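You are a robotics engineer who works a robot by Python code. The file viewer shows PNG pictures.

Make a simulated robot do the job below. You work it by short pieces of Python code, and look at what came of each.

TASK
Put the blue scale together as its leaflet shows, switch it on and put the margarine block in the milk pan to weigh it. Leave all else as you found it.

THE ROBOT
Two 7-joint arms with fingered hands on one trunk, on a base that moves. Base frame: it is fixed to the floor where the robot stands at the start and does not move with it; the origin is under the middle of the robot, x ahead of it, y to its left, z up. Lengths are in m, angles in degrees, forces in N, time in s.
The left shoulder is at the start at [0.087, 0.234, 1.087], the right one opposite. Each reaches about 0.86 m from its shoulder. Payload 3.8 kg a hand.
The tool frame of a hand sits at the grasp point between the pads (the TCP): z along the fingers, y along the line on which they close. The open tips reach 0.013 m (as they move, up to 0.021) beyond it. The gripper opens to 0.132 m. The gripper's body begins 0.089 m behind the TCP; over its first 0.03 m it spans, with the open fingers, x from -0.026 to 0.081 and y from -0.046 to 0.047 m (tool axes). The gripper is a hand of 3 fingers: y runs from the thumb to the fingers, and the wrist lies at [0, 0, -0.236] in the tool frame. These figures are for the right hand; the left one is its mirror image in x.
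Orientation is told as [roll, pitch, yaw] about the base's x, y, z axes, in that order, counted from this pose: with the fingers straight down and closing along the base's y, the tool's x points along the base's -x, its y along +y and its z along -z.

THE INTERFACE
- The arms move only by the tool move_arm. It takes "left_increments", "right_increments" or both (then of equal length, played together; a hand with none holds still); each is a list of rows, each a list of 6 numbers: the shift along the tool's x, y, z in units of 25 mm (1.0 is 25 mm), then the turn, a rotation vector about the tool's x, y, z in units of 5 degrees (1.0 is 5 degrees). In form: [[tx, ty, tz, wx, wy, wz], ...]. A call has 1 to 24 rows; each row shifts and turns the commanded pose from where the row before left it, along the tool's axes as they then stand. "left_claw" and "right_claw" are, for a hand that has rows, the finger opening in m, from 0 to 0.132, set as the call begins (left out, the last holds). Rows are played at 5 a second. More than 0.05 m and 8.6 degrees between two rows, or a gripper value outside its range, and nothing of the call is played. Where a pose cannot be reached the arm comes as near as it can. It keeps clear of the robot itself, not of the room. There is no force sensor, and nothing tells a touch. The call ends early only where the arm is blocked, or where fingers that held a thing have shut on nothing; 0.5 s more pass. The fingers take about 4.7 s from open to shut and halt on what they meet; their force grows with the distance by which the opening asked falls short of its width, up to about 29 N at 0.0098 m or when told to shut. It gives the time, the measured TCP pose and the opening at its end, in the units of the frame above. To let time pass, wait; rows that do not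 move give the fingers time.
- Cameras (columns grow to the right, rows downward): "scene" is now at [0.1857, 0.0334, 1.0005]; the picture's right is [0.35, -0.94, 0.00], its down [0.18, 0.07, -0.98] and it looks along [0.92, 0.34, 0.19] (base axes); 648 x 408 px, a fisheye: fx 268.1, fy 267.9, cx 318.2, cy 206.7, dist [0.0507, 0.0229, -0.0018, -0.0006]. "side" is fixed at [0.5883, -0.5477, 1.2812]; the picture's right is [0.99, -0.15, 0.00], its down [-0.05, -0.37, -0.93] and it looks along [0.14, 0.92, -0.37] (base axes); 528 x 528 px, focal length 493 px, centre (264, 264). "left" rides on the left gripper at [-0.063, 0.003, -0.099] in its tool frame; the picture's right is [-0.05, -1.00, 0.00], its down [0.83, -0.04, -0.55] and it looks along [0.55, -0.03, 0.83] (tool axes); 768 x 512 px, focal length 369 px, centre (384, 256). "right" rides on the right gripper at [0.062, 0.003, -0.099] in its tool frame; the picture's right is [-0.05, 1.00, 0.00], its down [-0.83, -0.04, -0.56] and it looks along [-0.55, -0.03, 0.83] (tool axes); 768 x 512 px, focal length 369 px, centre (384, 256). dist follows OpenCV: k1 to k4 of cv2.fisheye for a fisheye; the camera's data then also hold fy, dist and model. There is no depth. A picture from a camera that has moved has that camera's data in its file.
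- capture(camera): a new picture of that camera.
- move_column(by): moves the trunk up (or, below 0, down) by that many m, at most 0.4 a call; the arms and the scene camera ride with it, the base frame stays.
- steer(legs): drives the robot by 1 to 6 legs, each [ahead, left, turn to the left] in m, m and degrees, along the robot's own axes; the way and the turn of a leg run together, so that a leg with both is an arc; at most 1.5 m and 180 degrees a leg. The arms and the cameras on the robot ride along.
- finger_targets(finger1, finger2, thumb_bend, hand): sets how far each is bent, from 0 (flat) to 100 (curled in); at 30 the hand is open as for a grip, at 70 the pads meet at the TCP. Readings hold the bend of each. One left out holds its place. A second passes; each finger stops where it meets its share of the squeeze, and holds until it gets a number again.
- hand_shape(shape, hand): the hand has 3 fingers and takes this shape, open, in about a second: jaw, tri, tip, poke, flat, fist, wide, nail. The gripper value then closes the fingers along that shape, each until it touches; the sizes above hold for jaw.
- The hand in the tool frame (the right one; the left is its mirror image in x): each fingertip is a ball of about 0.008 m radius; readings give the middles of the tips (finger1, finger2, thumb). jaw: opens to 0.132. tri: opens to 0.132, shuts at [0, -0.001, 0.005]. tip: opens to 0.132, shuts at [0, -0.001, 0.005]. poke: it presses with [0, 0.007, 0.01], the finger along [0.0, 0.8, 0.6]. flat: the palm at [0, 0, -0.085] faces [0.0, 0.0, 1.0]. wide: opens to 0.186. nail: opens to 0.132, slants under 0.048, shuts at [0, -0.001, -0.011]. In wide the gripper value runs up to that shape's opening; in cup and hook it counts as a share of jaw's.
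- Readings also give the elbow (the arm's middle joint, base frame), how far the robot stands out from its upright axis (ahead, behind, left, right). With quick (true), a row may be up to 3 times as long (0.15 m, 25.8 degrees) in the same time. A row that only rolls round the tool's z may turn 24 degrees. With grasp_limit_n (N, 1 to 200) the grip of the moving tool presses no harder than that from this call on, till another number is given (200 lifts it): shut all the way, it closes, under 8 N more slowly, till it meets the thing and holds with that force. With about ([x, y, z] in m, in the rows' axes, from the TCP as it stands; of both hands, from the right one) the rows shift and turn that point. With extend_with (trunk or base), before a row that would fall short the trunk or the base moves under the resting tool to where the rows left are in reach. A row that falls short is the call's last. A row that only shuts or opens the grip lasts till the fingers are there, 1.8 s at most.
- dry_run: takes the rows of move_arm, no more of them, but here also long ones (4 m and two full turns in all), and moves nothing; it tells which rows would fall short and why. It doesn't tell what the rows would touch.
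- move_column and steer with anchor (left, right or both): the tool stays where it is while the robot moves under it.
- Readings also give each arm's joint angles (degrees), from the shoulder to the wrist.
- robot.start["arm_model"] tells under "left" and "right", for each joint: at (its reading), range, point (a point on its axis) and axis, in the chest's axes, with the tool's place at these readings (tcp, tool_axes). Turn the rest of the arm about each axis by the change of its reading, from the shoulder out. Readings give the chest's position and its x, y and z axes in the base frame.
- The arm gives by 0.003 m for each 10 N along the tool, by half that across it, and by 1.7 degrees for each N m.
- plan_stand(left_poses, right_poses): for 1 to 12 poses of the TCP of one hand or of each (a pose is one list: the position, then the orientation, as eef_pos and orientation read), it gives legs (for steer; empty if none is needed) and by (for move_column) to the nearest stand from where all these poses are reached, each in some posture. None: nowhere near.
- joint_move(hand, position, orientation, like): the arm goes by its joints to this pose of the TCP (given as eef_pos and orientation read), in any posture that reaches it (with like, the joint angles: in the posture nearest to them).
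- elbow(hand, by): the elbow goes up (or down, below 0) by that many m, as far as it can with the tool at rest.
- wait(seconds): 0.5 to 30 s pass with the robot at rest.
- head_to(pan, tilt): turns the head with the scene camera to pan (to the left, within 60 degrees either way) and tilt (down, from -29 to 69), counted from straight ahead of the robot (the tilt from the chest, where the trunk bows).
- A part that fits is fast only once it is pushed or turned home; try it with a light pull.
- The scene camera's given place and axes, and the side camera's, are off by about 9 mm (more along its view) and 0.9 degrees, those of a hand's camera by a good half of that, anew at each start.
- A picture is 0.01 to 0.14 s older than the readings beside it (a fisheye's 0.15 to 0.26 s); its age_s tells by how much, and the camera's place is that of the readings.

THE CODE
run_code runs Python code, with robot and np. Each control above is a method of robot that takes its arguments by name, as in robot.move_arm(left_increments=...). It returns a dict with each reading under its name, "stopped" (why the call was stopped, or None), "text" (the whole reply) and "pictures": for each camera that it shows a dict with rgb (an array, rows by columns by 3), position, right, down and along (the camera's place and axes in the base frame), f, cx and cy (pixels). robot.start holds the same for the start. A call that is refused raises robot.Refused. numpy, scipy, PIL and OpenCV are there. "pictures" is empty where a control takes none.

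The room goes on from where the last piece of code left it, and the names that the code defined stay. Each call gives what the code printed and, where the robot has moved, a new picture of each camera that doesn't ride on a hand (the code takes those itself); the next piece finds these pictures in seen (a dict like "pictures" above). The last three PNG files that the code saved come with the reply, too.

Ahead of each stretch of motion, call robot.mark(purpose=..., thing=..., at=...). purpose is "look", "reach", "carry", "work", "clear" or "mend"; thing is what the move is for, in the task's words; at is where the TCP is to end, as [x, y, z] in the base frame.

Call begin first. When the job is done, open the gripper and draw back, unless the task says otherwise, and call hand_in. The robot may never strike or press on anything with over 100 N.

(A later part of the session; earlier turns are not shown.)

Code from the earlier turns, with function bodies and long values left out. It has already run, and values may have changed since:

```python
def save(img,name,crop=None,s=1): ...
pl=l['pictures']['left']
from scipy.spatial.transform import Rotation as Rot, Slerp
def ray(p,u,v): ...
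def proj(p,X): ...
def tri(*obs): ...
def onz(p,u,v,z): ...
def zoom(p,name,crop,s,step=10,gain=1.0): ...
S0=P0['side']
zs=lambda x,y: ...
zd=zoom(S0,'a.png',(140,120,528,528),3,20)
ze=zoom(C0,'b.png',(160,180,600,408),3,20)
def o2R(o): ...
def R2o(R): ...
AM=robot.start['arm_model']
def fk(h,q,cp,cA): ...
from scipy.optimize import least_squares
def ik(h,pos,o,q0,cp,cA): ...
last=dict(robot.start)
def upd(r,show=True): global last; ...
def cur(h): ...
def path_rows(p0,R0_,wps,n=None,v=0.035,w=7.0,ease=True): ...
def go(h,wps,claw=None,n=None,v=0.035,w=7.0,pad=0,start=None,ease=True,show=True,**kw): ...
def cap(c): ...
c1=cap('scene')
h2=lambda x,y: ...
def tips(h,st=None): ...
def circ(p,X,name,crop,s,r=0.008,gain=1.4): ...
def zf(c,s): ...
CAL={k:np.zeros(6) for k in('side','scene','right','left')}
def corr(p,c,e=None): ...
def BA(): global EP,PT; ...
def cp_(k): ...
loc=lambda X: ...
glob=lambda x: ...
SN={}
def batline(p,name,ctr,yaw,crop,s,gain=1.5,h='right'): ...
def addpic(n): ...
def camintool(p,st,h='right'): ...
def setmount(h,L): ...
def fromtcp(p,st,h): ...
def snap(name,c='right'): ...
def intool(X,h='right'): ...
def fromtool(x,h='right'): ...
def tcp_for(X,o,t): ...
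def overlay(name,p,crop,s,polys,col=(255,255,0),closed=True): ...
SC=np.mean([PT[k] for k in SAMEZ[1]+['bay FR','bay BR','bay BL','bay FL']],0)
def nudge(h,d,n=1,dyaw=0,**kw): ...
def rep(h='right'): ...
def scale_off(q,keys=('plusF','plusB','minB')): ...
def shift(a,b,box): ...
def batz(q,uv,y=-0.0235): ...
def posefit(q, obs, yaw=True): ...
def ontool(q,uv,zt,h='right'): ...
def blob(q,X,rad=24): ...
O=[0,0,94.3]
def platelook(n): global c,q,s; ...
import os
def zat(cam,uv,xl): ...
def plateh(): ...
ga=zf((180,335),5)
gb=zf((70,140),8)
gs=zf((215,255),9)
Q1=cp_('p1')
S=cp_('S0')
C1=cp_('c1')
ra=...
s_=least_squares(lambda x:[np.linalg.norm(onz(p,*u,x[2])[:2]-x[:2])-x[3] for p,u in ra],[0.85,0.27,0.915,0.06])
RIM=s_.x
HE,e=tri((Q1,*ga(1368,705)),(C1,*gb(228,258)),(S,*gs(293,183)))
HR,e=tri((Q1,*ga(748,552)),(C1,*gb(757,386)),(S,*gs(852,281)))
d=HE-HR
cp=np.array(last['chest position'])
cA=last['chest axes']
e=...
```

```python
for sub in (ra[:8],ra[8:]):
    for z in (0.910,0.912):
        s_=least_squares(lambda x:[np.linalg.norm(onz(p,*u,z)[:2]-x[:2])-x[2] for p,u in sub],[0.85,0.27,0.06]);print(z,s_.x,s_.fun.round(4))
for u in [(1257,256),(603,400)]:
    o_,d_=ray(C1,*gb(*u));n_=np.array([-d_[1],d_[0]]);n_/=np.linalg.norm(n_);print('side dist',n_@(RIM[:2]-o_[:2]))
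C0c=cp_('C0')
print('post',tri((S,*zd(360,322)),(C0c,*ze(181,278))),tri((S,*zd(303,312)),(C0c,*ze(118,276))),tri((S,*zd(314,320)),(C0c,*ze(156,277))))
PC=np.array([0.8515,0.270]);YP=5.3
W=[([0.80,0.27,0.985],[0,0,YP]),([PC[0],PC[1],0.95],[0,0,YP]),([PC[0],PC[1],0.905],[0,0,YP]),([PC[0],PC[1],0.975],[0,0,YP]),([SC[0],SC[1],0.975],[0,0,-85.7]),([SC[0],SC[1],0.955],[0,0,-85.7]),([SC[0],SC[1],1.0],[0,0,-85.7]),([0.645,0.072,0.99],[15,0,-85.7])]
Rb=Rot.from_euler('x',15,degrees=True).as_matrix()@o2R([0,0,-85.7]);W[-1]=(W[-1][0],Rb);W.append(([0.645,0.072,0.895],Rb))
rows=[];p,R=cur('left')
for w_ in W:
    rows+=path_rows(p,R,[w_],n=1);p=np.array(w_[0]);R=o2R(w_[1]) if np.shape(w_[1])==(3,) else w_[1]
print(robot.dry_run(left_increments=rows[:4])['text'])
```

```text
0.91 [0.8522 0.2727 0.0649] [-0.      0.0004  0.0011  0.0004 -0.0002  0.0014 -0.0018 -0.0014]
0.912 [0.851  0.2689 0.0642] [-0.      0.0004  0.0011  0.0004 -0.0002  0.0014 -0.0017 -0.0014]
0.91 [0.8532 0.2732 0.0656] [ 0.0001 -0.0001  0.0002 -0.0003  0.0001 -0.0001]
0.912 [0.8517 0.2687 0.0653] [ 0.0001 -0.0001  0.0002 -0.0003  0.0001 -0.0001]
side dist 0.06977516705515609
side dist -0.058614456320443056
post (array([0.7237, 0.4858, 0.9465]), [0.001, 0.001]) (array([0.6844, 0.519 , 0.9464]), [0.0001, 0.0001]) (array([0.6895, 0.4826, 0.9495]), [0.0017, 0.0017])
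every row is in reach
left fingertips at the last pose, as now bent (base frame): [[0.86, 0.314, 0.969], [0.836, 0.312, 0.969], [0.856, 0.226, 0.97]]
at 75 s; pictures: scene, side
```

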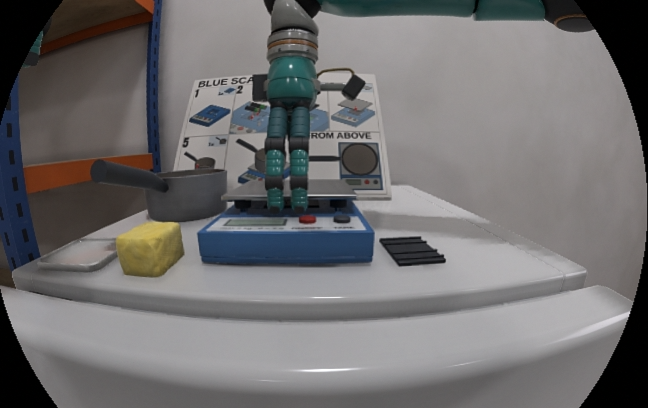

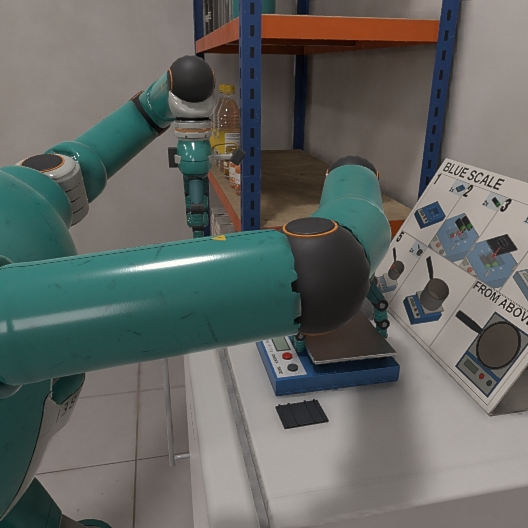

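```python
PC=np.array([0.851,0.2665]);YP=4.4
print('right at plate',SN['p27'][2]['right_elbow'],SN['p27'][2]['right_joint angles'],SN['p28'][2]['right_elbow'])
def ikz(h,pos,R,q0,ez):
    rg=np.array(AM[h]['range'])
    def f(q):
        p,Rr,P=fk(h,q,cp,cA);return np.r_[(p-pos)*100,Rot.from_matrix(Rr@R.T).as_rotvec()*30,(P[3][2]-ez)*30]
    r=least_squares(f,np.clip(q0,rg[:,0]+.1,rg[:,1]-.1),bounds=(rg[:,0],rg[:,1]));return r.x,fk(h,r.x,cp,cA)[2]
def clear(P):
    pts_=np.vstack([np.linspace(P[i],P[i+1],20) for i in range(1,5)])
    dx=np.maximum(np.maximum(0.686-pts_[:,0],pts_[:,0]-0.725),0);dy=np.maximum(np.maximum(0.483-pts_[:,1],pts_[:,1]-0.52),0);return np.hypot(dx,dy).min()
for ez in (1.12,1.16,1.20,1.24):
    for x,z in [(0.70,1.0),(0.76,0.99),(0.81,0.975),(0.851,0.95),(0.851,0.905)]:
        qq,P=ikz('left',np.array([x,0.2665,z]),o2R([0,0,YP]),np.array(last['left_joint angles']),ez);print(ez,x,z,P[3],round(clear(P),3),qq.round())
```

```text
right at plate [0.6621, -0.2925, 1.1116] [113.0, 48.0, -72.2, 76.2, 93.7, -93.5, -136.5] [0.6624, -0.2947, 1.0995]
1.12 0.7 1.0 [0.574  0.5116 1.12  ] 0.068 [101.  75. -42. 116. -74. 111. -17.]
1.12 0.76 0.99 [0.5937 0.4913 1.12  ] 0.055 [104.  70. -49. 103. -80. 110. -26.]
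1.12 0.81 0.975 [0.6109 0.4702 1.12  ] 0.052 [107.  66. -55.  92. -84. 107. -34.]
1.12 0.851 0.95 [0.6247 0.4505 1.12  ] 0.057 [109.  62. -62.  82. -86. 103. -41.]
1.12 0.851 0.905 [0.6208 0.4564 1.12  ] 0.054 [110.  64. -71.  84. -84.  94. -40.]
1.16 0.7 1.0 [0.5568 0.5178 1.16  ] 0.076 [113.  80. -58. 116. -70. 103. -20.]
1.16 0.76 0.99 [0.5801 0.4961 1.16  ] 0.059 [115.  75. -65. 104. -75. 101. -28.]
1.16 0.81 0.975 [0.6001 0.4733 1.16  ] 0.055 [117.  70. -71.  92. -77.  99. -35.]
1.16 0.851 0.95 [0.6167 0.4506 1.16  ] 0.06 [120.  65. -79.  82. -78.  94. -42.]
1.16 0.851 0.905 [0.6163 0.4511 1.16  ] 0.06 [121.  65. -88.  84. -76.  85. -42.]
1.2 0.7 1.0 [0.5398 0.5165 1.2   ] 0.087 [128.  83. -78. 117. -67.  95. -23.]
1.2 0.76 0.99 [0.5666 0.4931 1.2   ] 0.066 [129.  77. -84. 104. -70.  93. -31.]
1.2 0.81 0.975 [0.5893 0.4682 1.2   ] 0.063 [130.  71. -89.  92. -70.  90. -38.]
1.2 0.851 0.95 [0.6088 0.4415 1.2   ] 0.07 [131.  65. -97.  82. -69.  85. -44.]
1.2 0.851 0.905 [0.6119 0.4365 1.2   ] 0.073 [ 132.   64. -107.   84.  -67.   76.  -45.]
1.24 0.7 1.0 [0.5232 0.5078 1.24  ] 0.1 [ 146.   83. -101.  117.  -63.   87.  -27.]
1.24 0.76 0.99 [0.5533 0.4823 1.24  ] 0.079 [ 144.   77. -104.  104.  -64.   85.  -34.]
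1.24 0.81 0.975 [0.5788 0.4541 1.24  ] 0.077 [ 143.   70. -109.   92.  -63.   82.  -41.]
1.24 0.851 0.95 [0.601  0.4217 1.24  ] 0.089 [ 142.   63. -117.   82.  -58.   77.  -49.]
1.24 0.851 0.905 [0.6076 0.4097 1.24  ] 0.097 [ 143.   60. -126.   84.  -55.   67.  -50.]
at 75 s; pictures: none, as the robot has not moved
```

```python
robot.mark(purpose='clear',thing='weighing plate',at=[0.69,-0.12,0.98])
p,R=cur('right')
upd(robot.move_arm(right_increments=path_rows(p,R,[(p+[0,0,0.007],R)],n=2)+[[0]*6],right_claw=0.132),False);rep()
p,R=cur('right')
go('right',[(p+[0,0,0.03],R),([0.77,0.04,0.955],O),([0.69,-0.12,0.98],O)],v=0.035,show=False);rep()
print(plateh())
robot.mark(purpose='reach',thing='milk pan',at=[PC[0],PC[1],0.905])
r=upd(robot.steer(legs=[[0,-0.06,0]]));print(r['robot x, y, heading'],r['chest position'],r['left_elbow'])
cp=np.array(last['chest position']);cA=last['chest axes']
for ez in (1.12,1.18):
    for x,y,z in [(0.70,0.235,1.0),(0.76,0.245,0.99),(0.81,0.257,0.975),(0.851,0.2665,0.95),(0.851,0.2665,0.905)]:
        qq,P=ikz('left',np.array([x,y,z]),o2R([0,0,YP]),np.array(last['left_joint angles']),ez);print(ez,x,z,P[3],round(clear(P),3))
q=snap('p40');save(q['rgb'],'a.png',None,2)
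c=snap('c40','scene');zoom(c,'b.png',(60,130,360,290),5,20,1.3)
```

```text
75.5 None [0.7943, 0.0908, 0.8961] loc [-0.0014  0.0003  0.8961] [0.0, -0.2, 93.6] 0.1322 [[0.0121, 0.0737, 0.0051], [-0.0123, 0.0737, 0.0052], [0.0001, -0.0755, 0.0041]]
78.0 None [0.692, -0.119, 0.9785] loc [-0.1191 -0.2012  0.9785] [-0.2, -0.2, 94.7] 0.1315 [[0.0121, 0.0737, 0.0051], [-0.0123, 0.0737, 0.0052], [-0.0005, -0.0748, 0.004]]
[7.4  4.22]
t 79.5 stopped: None
left [0.5876, 0.2139, 1.0214] [0.1, -0.2, 0.3] 0.0702 [49.0, 49.0, 48.0] [117.1, 92.2, -52.1, 135.9, -55.4, 101.0, -12.9]
right [0.6929, -0.179, 0.9773] [-0.2, -0.2, 94.7] 0.1315 [30.0, 30.0, 30.0] [116.9, 72.1, -64.0, 118.8, 108.8, -98.0, -108.7]
[0.2688, -0.0191, 0.2] [0.3081, -0.018, 1.0781] [0.4964, 0.4882, 1.1852]
1.12 0.7 1.0 [0.5542 0.4688 1.12  ] 0.104
1.12 0.76 0.99 [0.5729 0.4528 1.12  ] 0.091
1.12 0.81 0.975 [0.589  0.4367 1.12  ] 0.085
1.12 0.851 0.95 [0.6032 0.4204 1.12  ] 0.087
1.12 0.851 0.905 [0.5987 0.4258 1.12  ] 0.084
1.18 0.7 1.0 [0.5279 0.4731 1.18  ] 0.116
1.18 0.76 0.99 [0.552 0.455 1.18 ] 0.098
1.18 0.81 0.975 [0.5726 0.4363 1.18  ] 0.091
1.18 0.851 0.95 [0.5917 0.4156 1.18  ] 0.094
1.18 0.851 0.905 [0.5934 0.4136 1.18  ] 0.096
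at 80 s; pictures: scene, side, a.png, b.png
```

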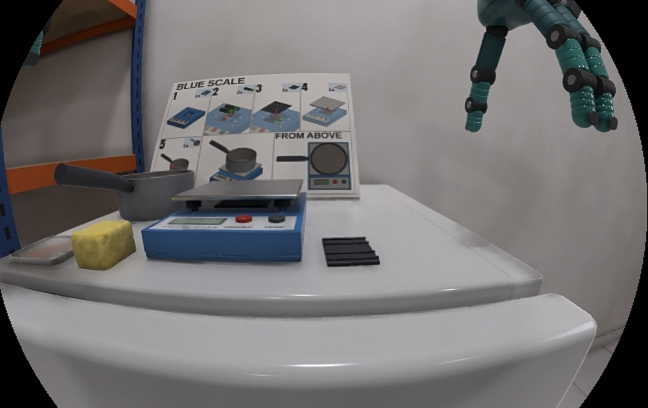

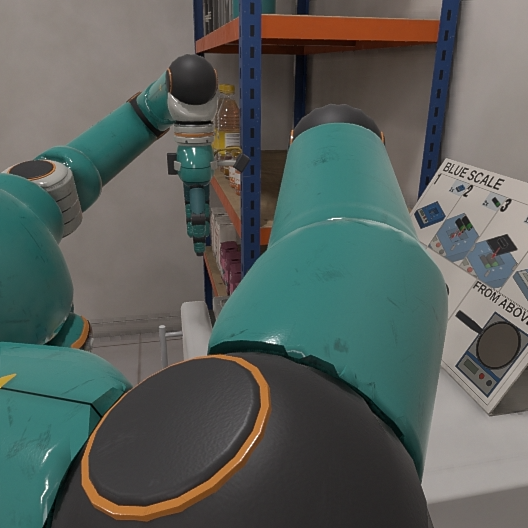

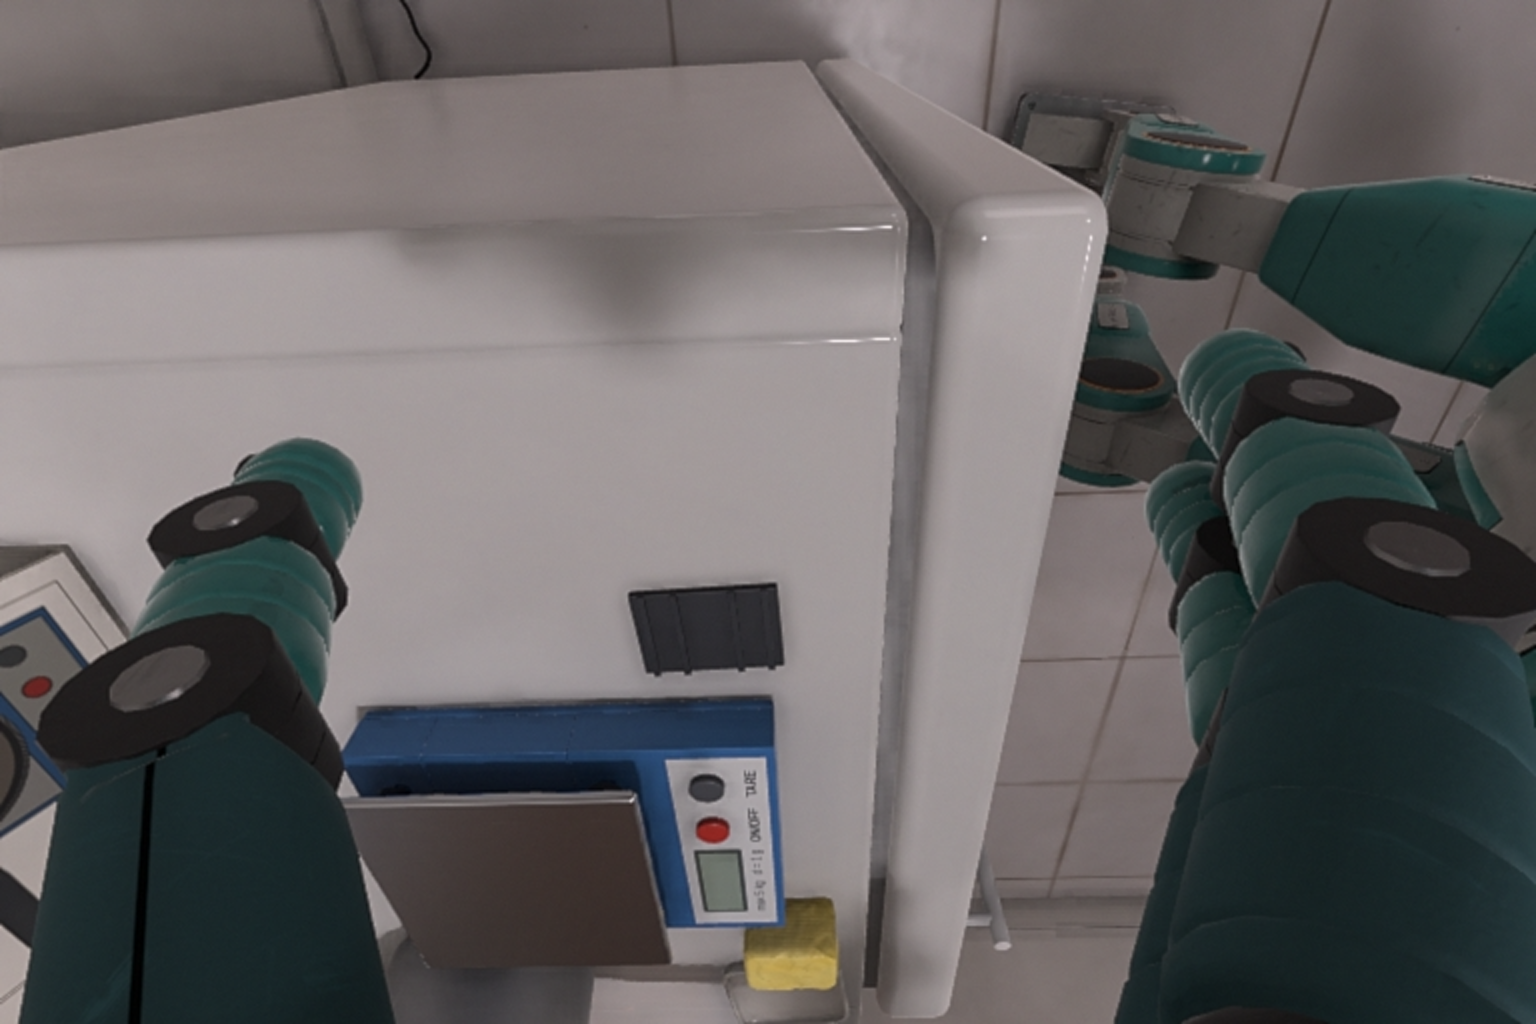

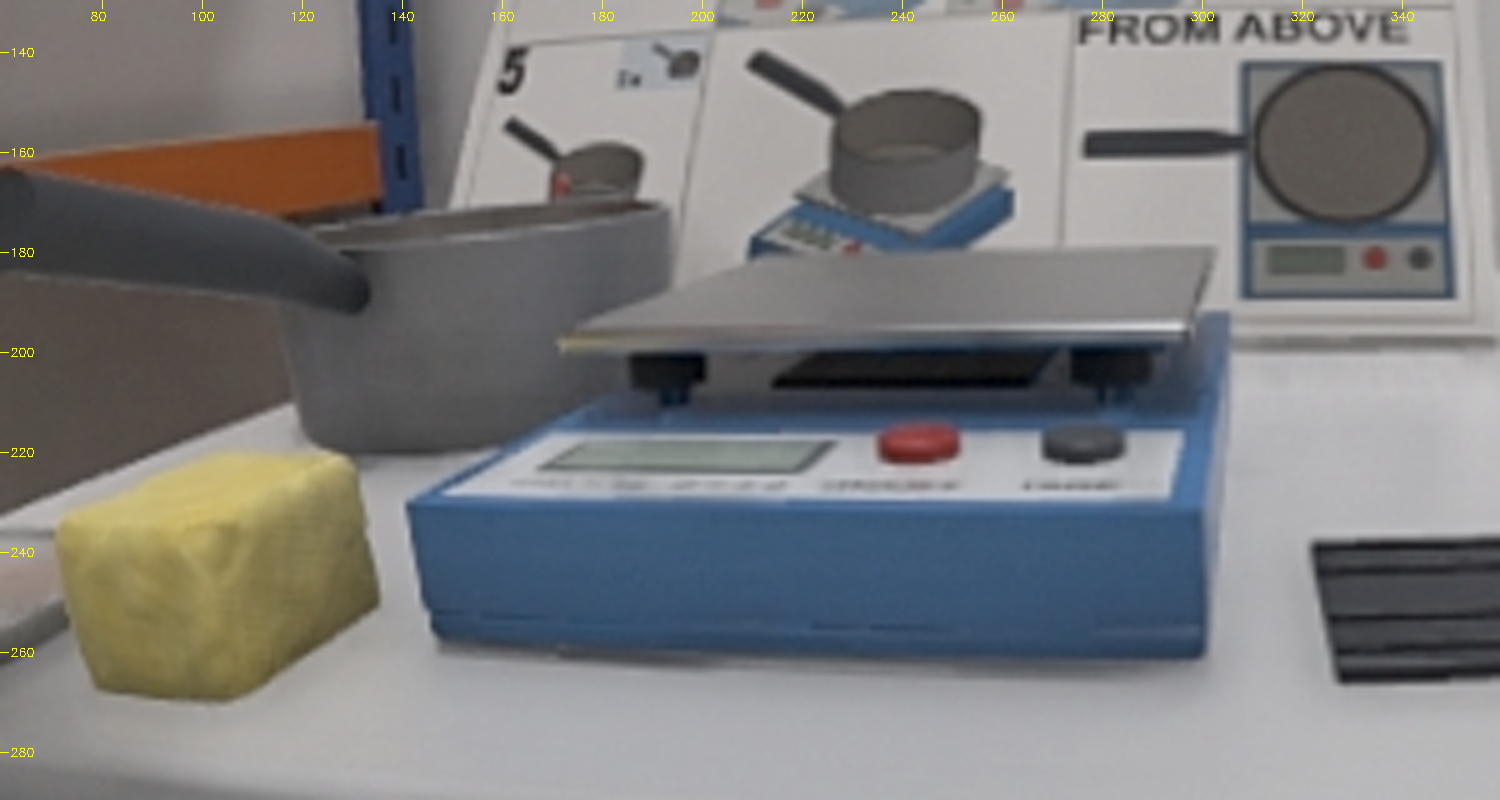

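```python
l0=cap('left');setmount('left',[(pl,robot.start),(l0,dict(last))]);stl0=dict(last)
upd(robot.hand_shape(shape='wide',hand='left'),False);rep('left')
OL=[0,0,YP]
go('left',[([0.70,0.235,1.005],[0,0,2]),([0.81,0.258,0.98],OL),([PC[0],PC[1],0.955],OL),([PC[0],PC[1],0.94],OL)],claw=0.155,v=0.03,show=False);rep('left');print(last['left_elbow'])
q=snap('l41','left');c=snap('c41','scene')
t=np.linspace(0,6.29,60)
rim=lambda C,z,r=0.065:np.stack([C[0]+r*np.cos(t),C[1]+r*np.sin(t),z+0*t],1)
circ(q,tips('left'),'a.png',(0,0,768,512),2,gain=1.2);overlay('a.png',q,(0,0),2,[rim(PC,0.913),[PT[k] for k in ['scale FR top','scale FL top','scale BL top','scale BR top']]])
circ(c,tips('left'),'b.png',(40,100,260,250),6);overlay('b.png',c,(40,100),6,[rim(PC,0.913)])
```

```text
80.4 None [0.5876, 0.2141, 1.0213] loc [-0.1982  0.1388  1.0213] [0.1, -0.2, 0.4] 0.1516 [[-0.0123, 0.1004, -0.01], [0.0119, 0.1006, -0.0111], [0.0006, -0.0969, -0.0099]]
83.4 None [0.8515, 0.2663, 0.9396] loc [0.0688 0.171  0.9396] [0.3, 0.0, 4.2] 0.1557 [[-0.0116, 0.0865, -0.0017], [0.0121, 0.0862, -0.0011], [-0.0006, -0.0873, -0.0034]]
[0.6016, 0.4214, 1.1231]
at 83 s; pictures: scene, side, a.png, b.png
```

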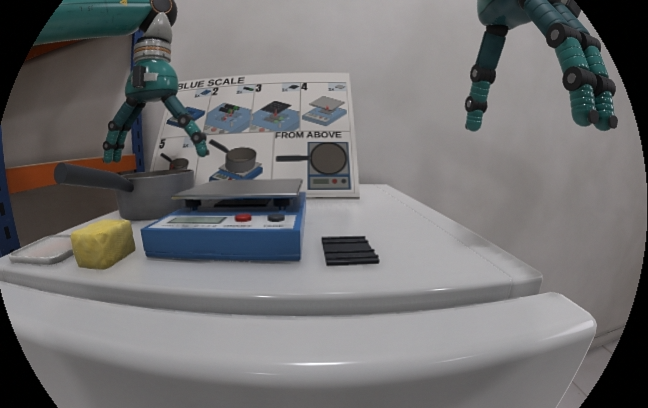

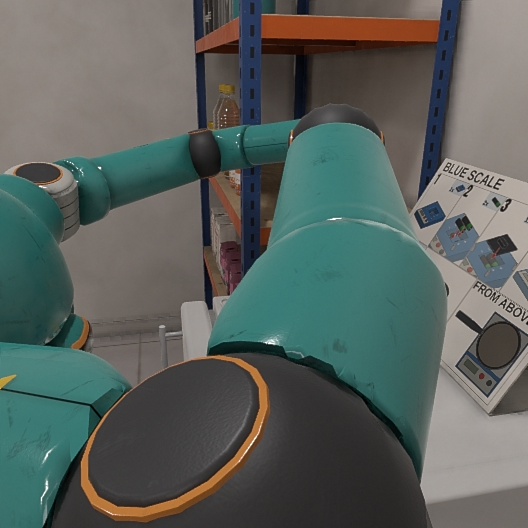

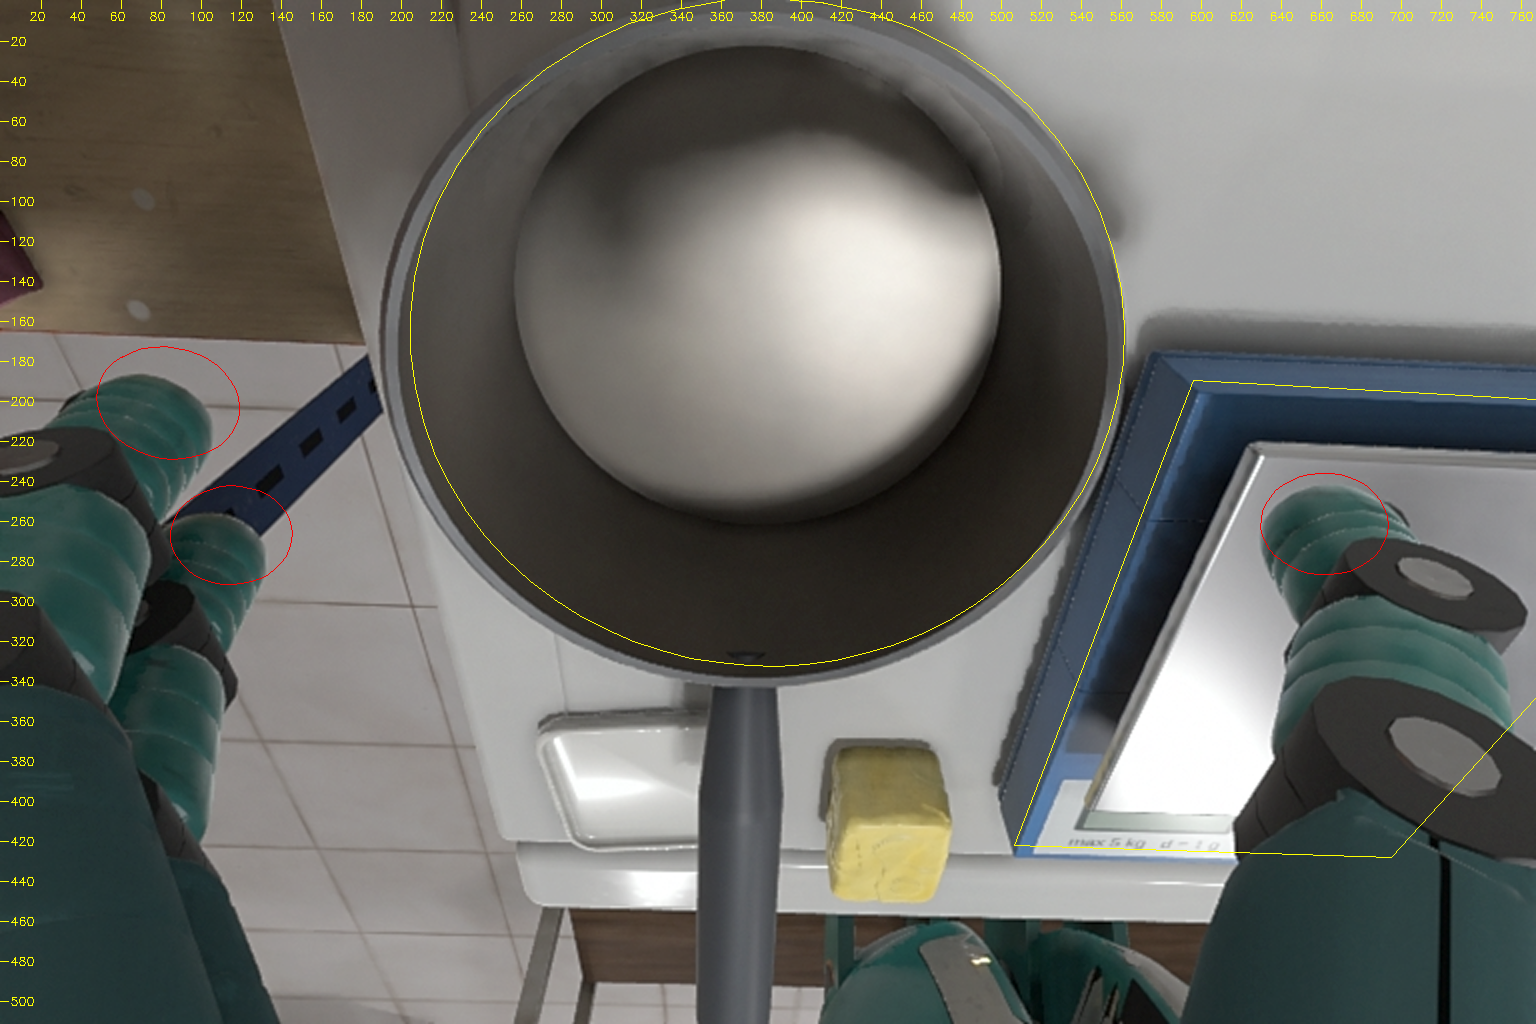

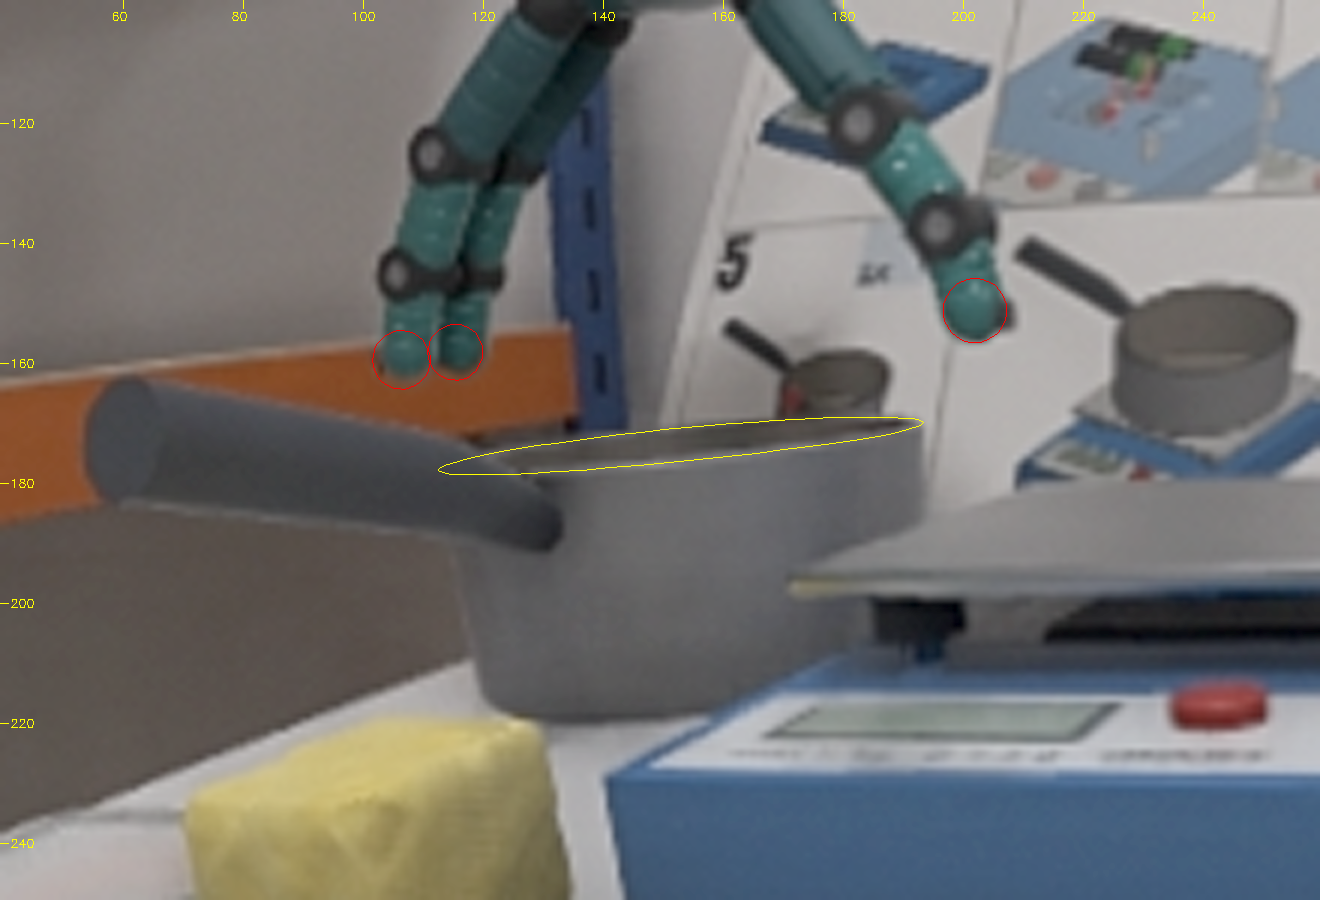

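```python
raw=SN['l41'][0];TL=tips('left')
LK=[(raw,X,proj(raw,X)[0]+np.array(d)/2,2.0) for X,d in zip(TL,[(-28,26),(-28,26),(4,16)])]
LK+=[(raw,PT['scale BL top'],h2(1200,390),1),(raw,PT['scale FL top'],h2(1015,857),1),(raw,glob([0.062,0.067,0.898]),h2(1250,443),1),(raw,glob([-0.062,0.067,0.898]),h2(1087,811),1)]
def calL():
    s_=least_squares(lambda c_:np.r_[np.concatenate([(proj(corr(p,c_),X)[0]-u)/sg for p,X,u,sg in LK]),c_/np.array([.005,.005,.006,.01,.01,.01])],CAL['left'],x_scale=0.001)
    CAL['left']=s_.x;print(s_.x[:3],np.degrees(s_.x[3:]),s_.fun.round(1))
calL();q=corr(raw,CAL['left'])
ru=[h2(*u) for u in[(379,345),(1126,340),(765,687),(450,528),(1065,530),(440,150),(560,630),(950,638)]]
for z in(0.911,0.913):
    s_=least_squares(lambda x:[np.linalg.norm(onz(q,*u,z)[:2]-x[:2])-x[2] for u in ru],[0.85,0.27,0.06]);print(z,s_.x,s_.fun.round(4))
s_=least_squares(lambda x:[np.linalg.norm(onz(q,*h2(*u),0.854)[:2]-x[:2])-x[2] for u in[(514,285),(1001,285),(757,45),(765,524)]],[0.85,0.27,0.06]);print(s_.x)
print('handle',onz(q,*h2(733,1020),0.93),onz(q,*h2(743,700),0.905))
print('marg',[onz(q,*h2(*u),0.882) for u in[(838,820),(951,822),(938,903),(832,898)]])
```

```text
[-0.  0.  0.] [-0. -0.  0.] [ 7.  -6.5  7.  -6.5 -1.  -4.  -3.6 -4.8 -0.5 -6.2  1.7 -3.2 -0.4 -7.6 -0.   0.   0.  -0.  -0.   0. ]
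0.911 [0.8466 0.2681 0.0695] [ 0.0007 -0.0002  0.0007 -0.001  -0.0006  0.0002 -0.0004  0.0005]
0.913 [0.8476 0.2682 0.0684] [ 0.0007 -0.0002  0.0007 -0.0009 -0.0006  0.0002 -0.0004  0.0005]
[0.8473 0.2688 0.0616]
handle [0.6421 0.2515 0.93  ] [0.7652 0.2621 0.905 ]
marg [array([0.6832, 0.2205, 0.882 ]), array([0.6873, 0.1808, 0.882 ]), array([0.6349, 0.1721, 0.882 ]), array([0.633 , 0.2139, 0.882 ])]
at 83 s; pictures: none, as the robot has not moved
```

```python
CAL['left']=np.ones(6)*0.002
calL();q=corr(raw,CAL['left'])
for z in(0.911,0.913):
    s_=least_squares(lambda x:[np.linalg.norm(onz(q,*u,z)[:2]-x[:2])-x[2] for u in ru],[0.85,0.27,0.06]);print(z,s_.x,s_.fun.round(4))
s_=least_squares(lambda x:[np.linalg.norm(onz(q,*h2(*u),0.854)[:2]-x[:2])-x[2] for u in[(514,285),(1001,285),(757,45),(765,524)]],[0.85,0.27,0.06]);print(s_.x)
print('handle',onz(q,*h2(733,1020),0.935),onz(q,*h2(743,700),0.905))
print('marg',[onz(q,*h2(*u),0.882) for u in[(838,820),(951,822),(938,903),(832,898)]])
```

```text
[ 0.002  -0.0028  0.0032] [ 0.1339 -0.1068  0.4134] [-0.7 -0.7  0.8 -0.5  0.2  0.1 -3.6 -0.6  0.3 -0.1  2.6  1.8  0.5 -0.9  0.4 -0.6  0.5  0.2 -0.2  0.7]
0.911 [0.8501 0.2665 0.0671] [ 0.0007 -0.0002  0.0007 -0.0009 -0.0006  0.0002 -0.0005  0.0006]
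0.913 [0.8511 0.2666 0.066 ] [ 0.0007 -0.0002  0.0007 -0.0009 -0.0006  0.0002 -0.0005  0.0005]
[0.8501 0.267  0.0601]
handle [0.6676 0.2531 0.935 ] [0.7713 0.2613 0.905 ]
marg [array([0.691 , 0.2214, 0.882 ]), array([0.6945, 0.1828, 0.882 ]), array([0.6439, 0.1748, 0.882 ]), array([0.6424, 0.2154, 0.882 ])]
at 83 s; pictures: none, as the robot has not moved
```

```python
PC=np.array([0.8507,0.2666])
go('left',[([0.8495,0.2668,0.9085],OL)],claw=0.146,n=5,show=False);rep('left')
upd(robot.move_arm(left_increments=[[0]*6],left_claw=0.11,grasp_limit_n=25),False);rep('left')
q=snap('l42','left');c=snap('c42','scene');pant=intool([PC[0],PC[1],0.85],'left');print(pant)
circ(q,tips('left'),'a.png',(0,0,768,512),2,gain=1.2);overlay('a.png',q,(0,0),2,[rim(PC,0.912,0.066)])
circ(c,tips('left'),'b.png',(40,100,260,250),6);overlay('b.png',c,(40,100),6,[rim(PC,0.912,0.066)])
```

```text
84.9 None [0.8489, 0.2674, 0.908] loc [0.0663 0.1723 0.908 ] [-0.2, -0.1, 4.3] 0.1427 [[-0.0124, 0.0804, 0.0012], [0.0114, 0.0803, 0.0], [0.0005, -0.082, -0.0002]]
86.2 None [0.8488, 0.2658, 0.9092] loc [0.0661 0.1707 0.9092] [-0.8, -0.2, 4.1] 0.1225 [[-0.012, 0.067, 0.0041], [0.0116, 0.0663, 0.0052], [0.0, -0.074, 0.0041]]
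[-0.0017  0.0015  0.0592]
at 86 s; pictures: scene, side, a.png, b.png
```

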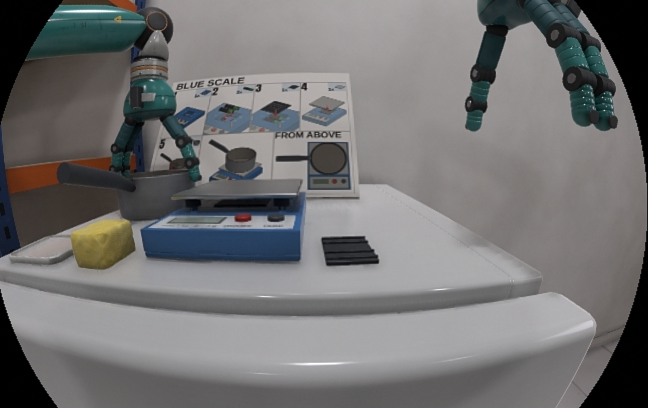

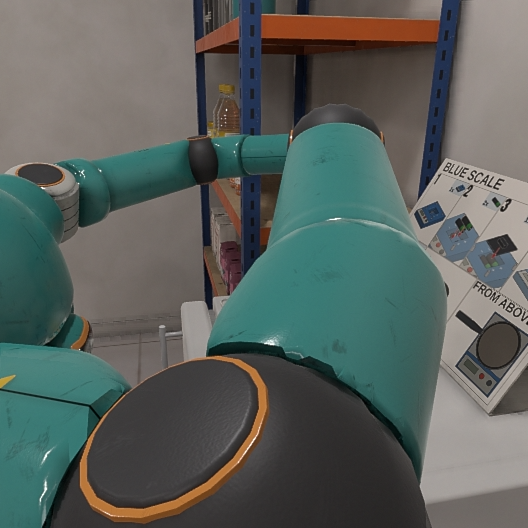

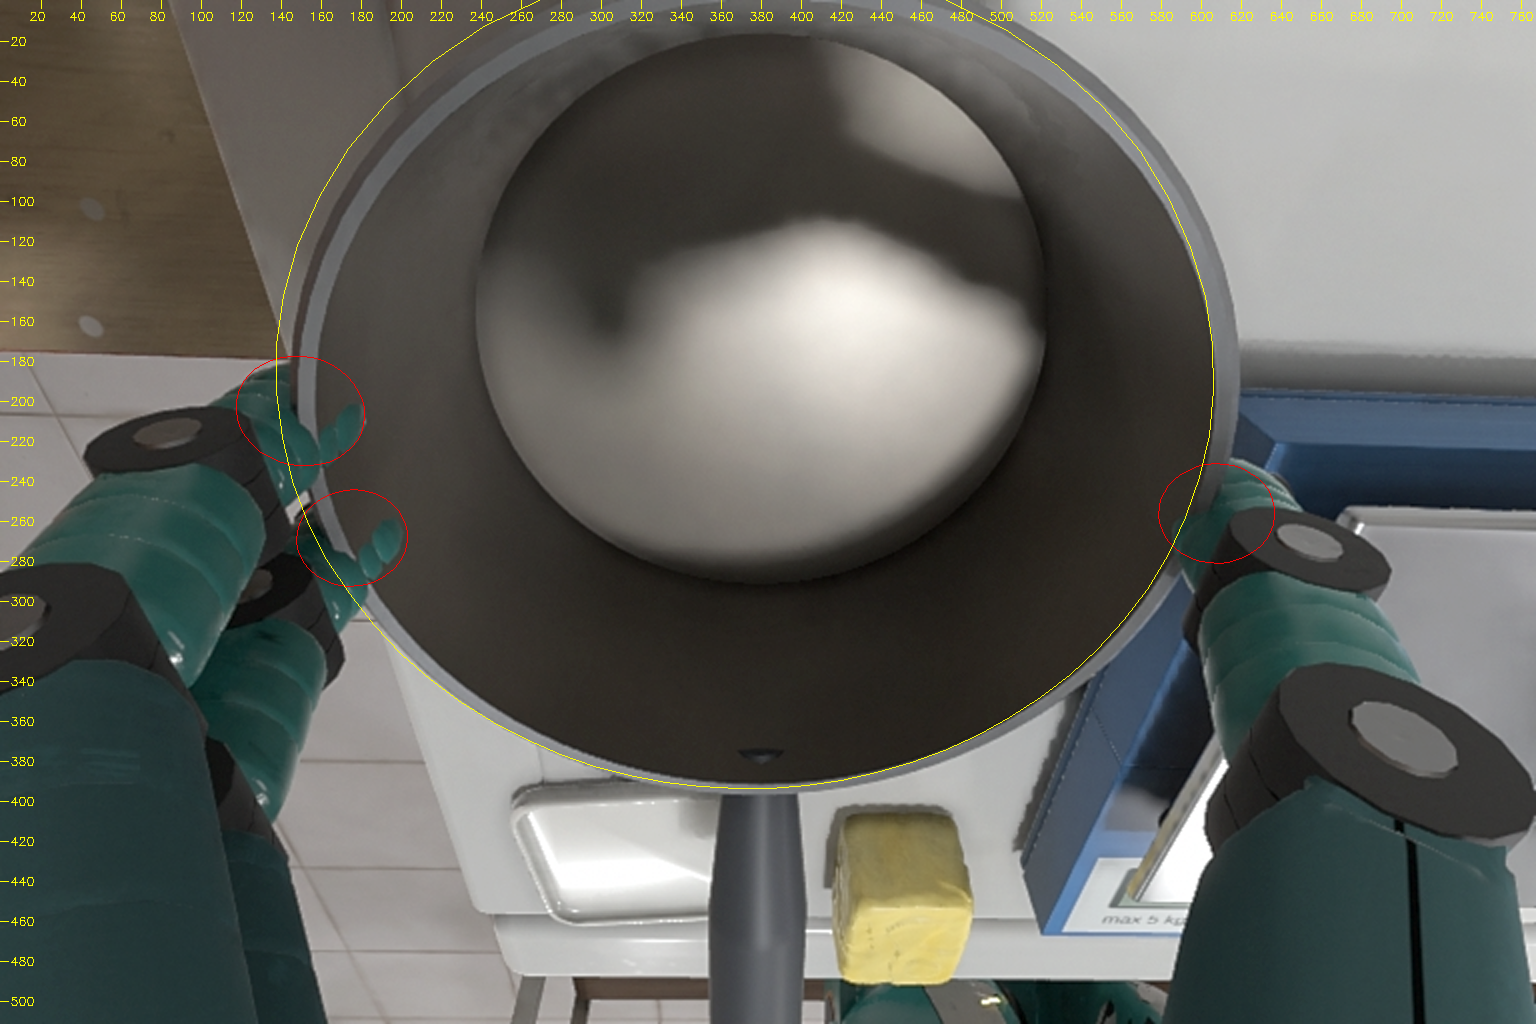

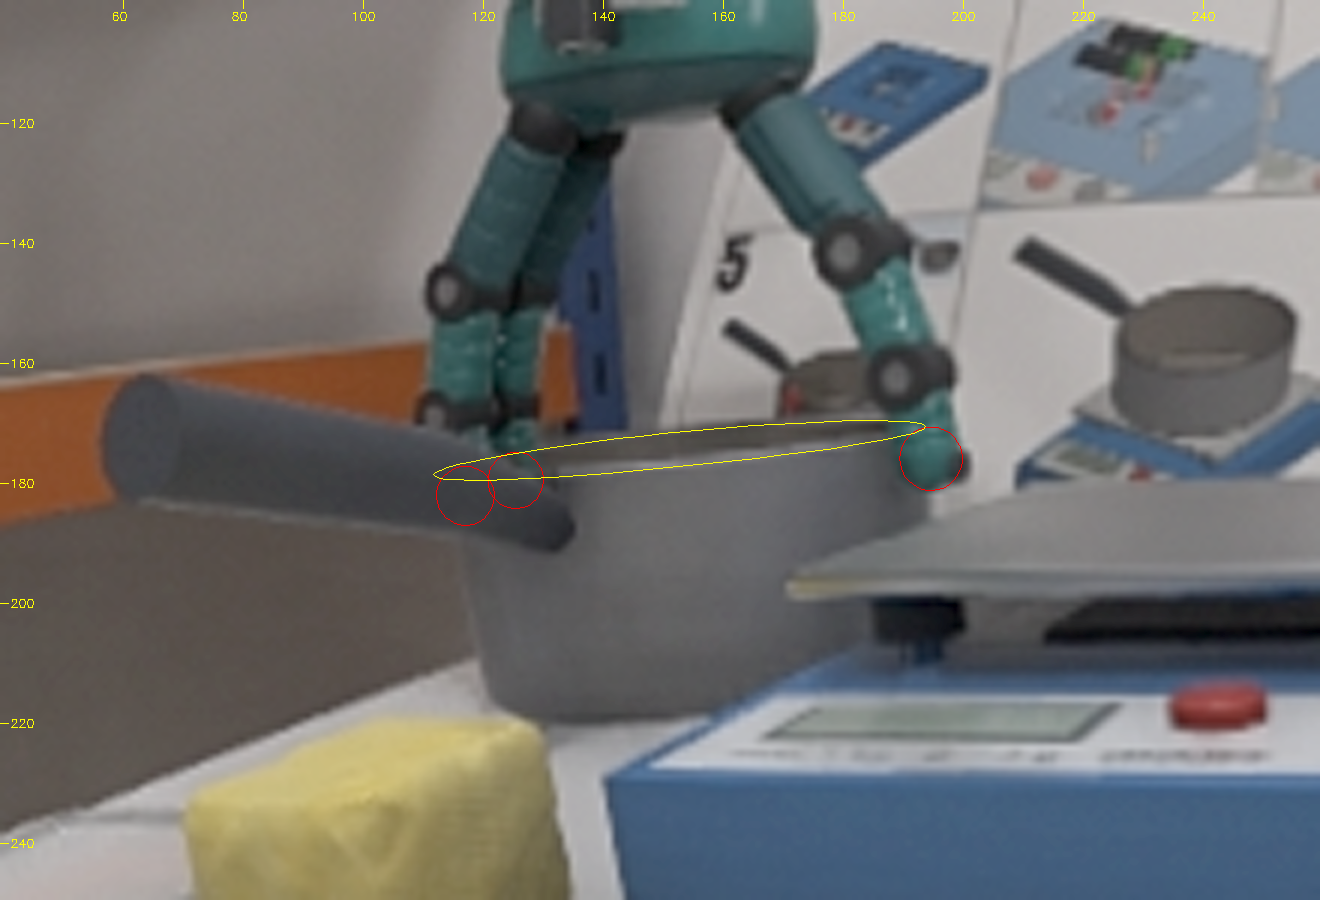

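```python
robot.mark(purpose='carry',thing='milk pan',at=[SC[0],SC[1],0.958])
nudge('left',[0,0,0.018],n=4);rep('left')
q=snap('l43','left');c=snap('c43','scene')
pant=np.array([-0.0012,-0.0028,0.059])
def panrim(zt=-0.003,r=0.066): return np.array([fromtool([pant[0]+r*np.cos(u),pant[1]+r*np.sin(u),zt],'left') for u in t])
circ(q,tips('left'),'a.png',(0,0,768,512),2,gain=1.2);overlay('a.png',q,(0,0),2,[panrim(),panrim(0.055,0.060)])
circ(c,tips('left'),'b.png',(40,100,260,250),6);overlay('b.png',c,(40,100),6,[panrim(),panrim(0.059,0.063)])
```

```text
87.3 None [0.8491, 0.2667, 0.9259] loc [0.0665 0.1716 0.9259] [-0.3, -0.1, 4.2] 0.123 [[-0.0123, 0.0669, 0.0043], [0.0121, 0.068, 0.005], [-0.0005, -0.0733, 0.0047]]
at 87 s; pictures: scene, side, a.png, b.png
```

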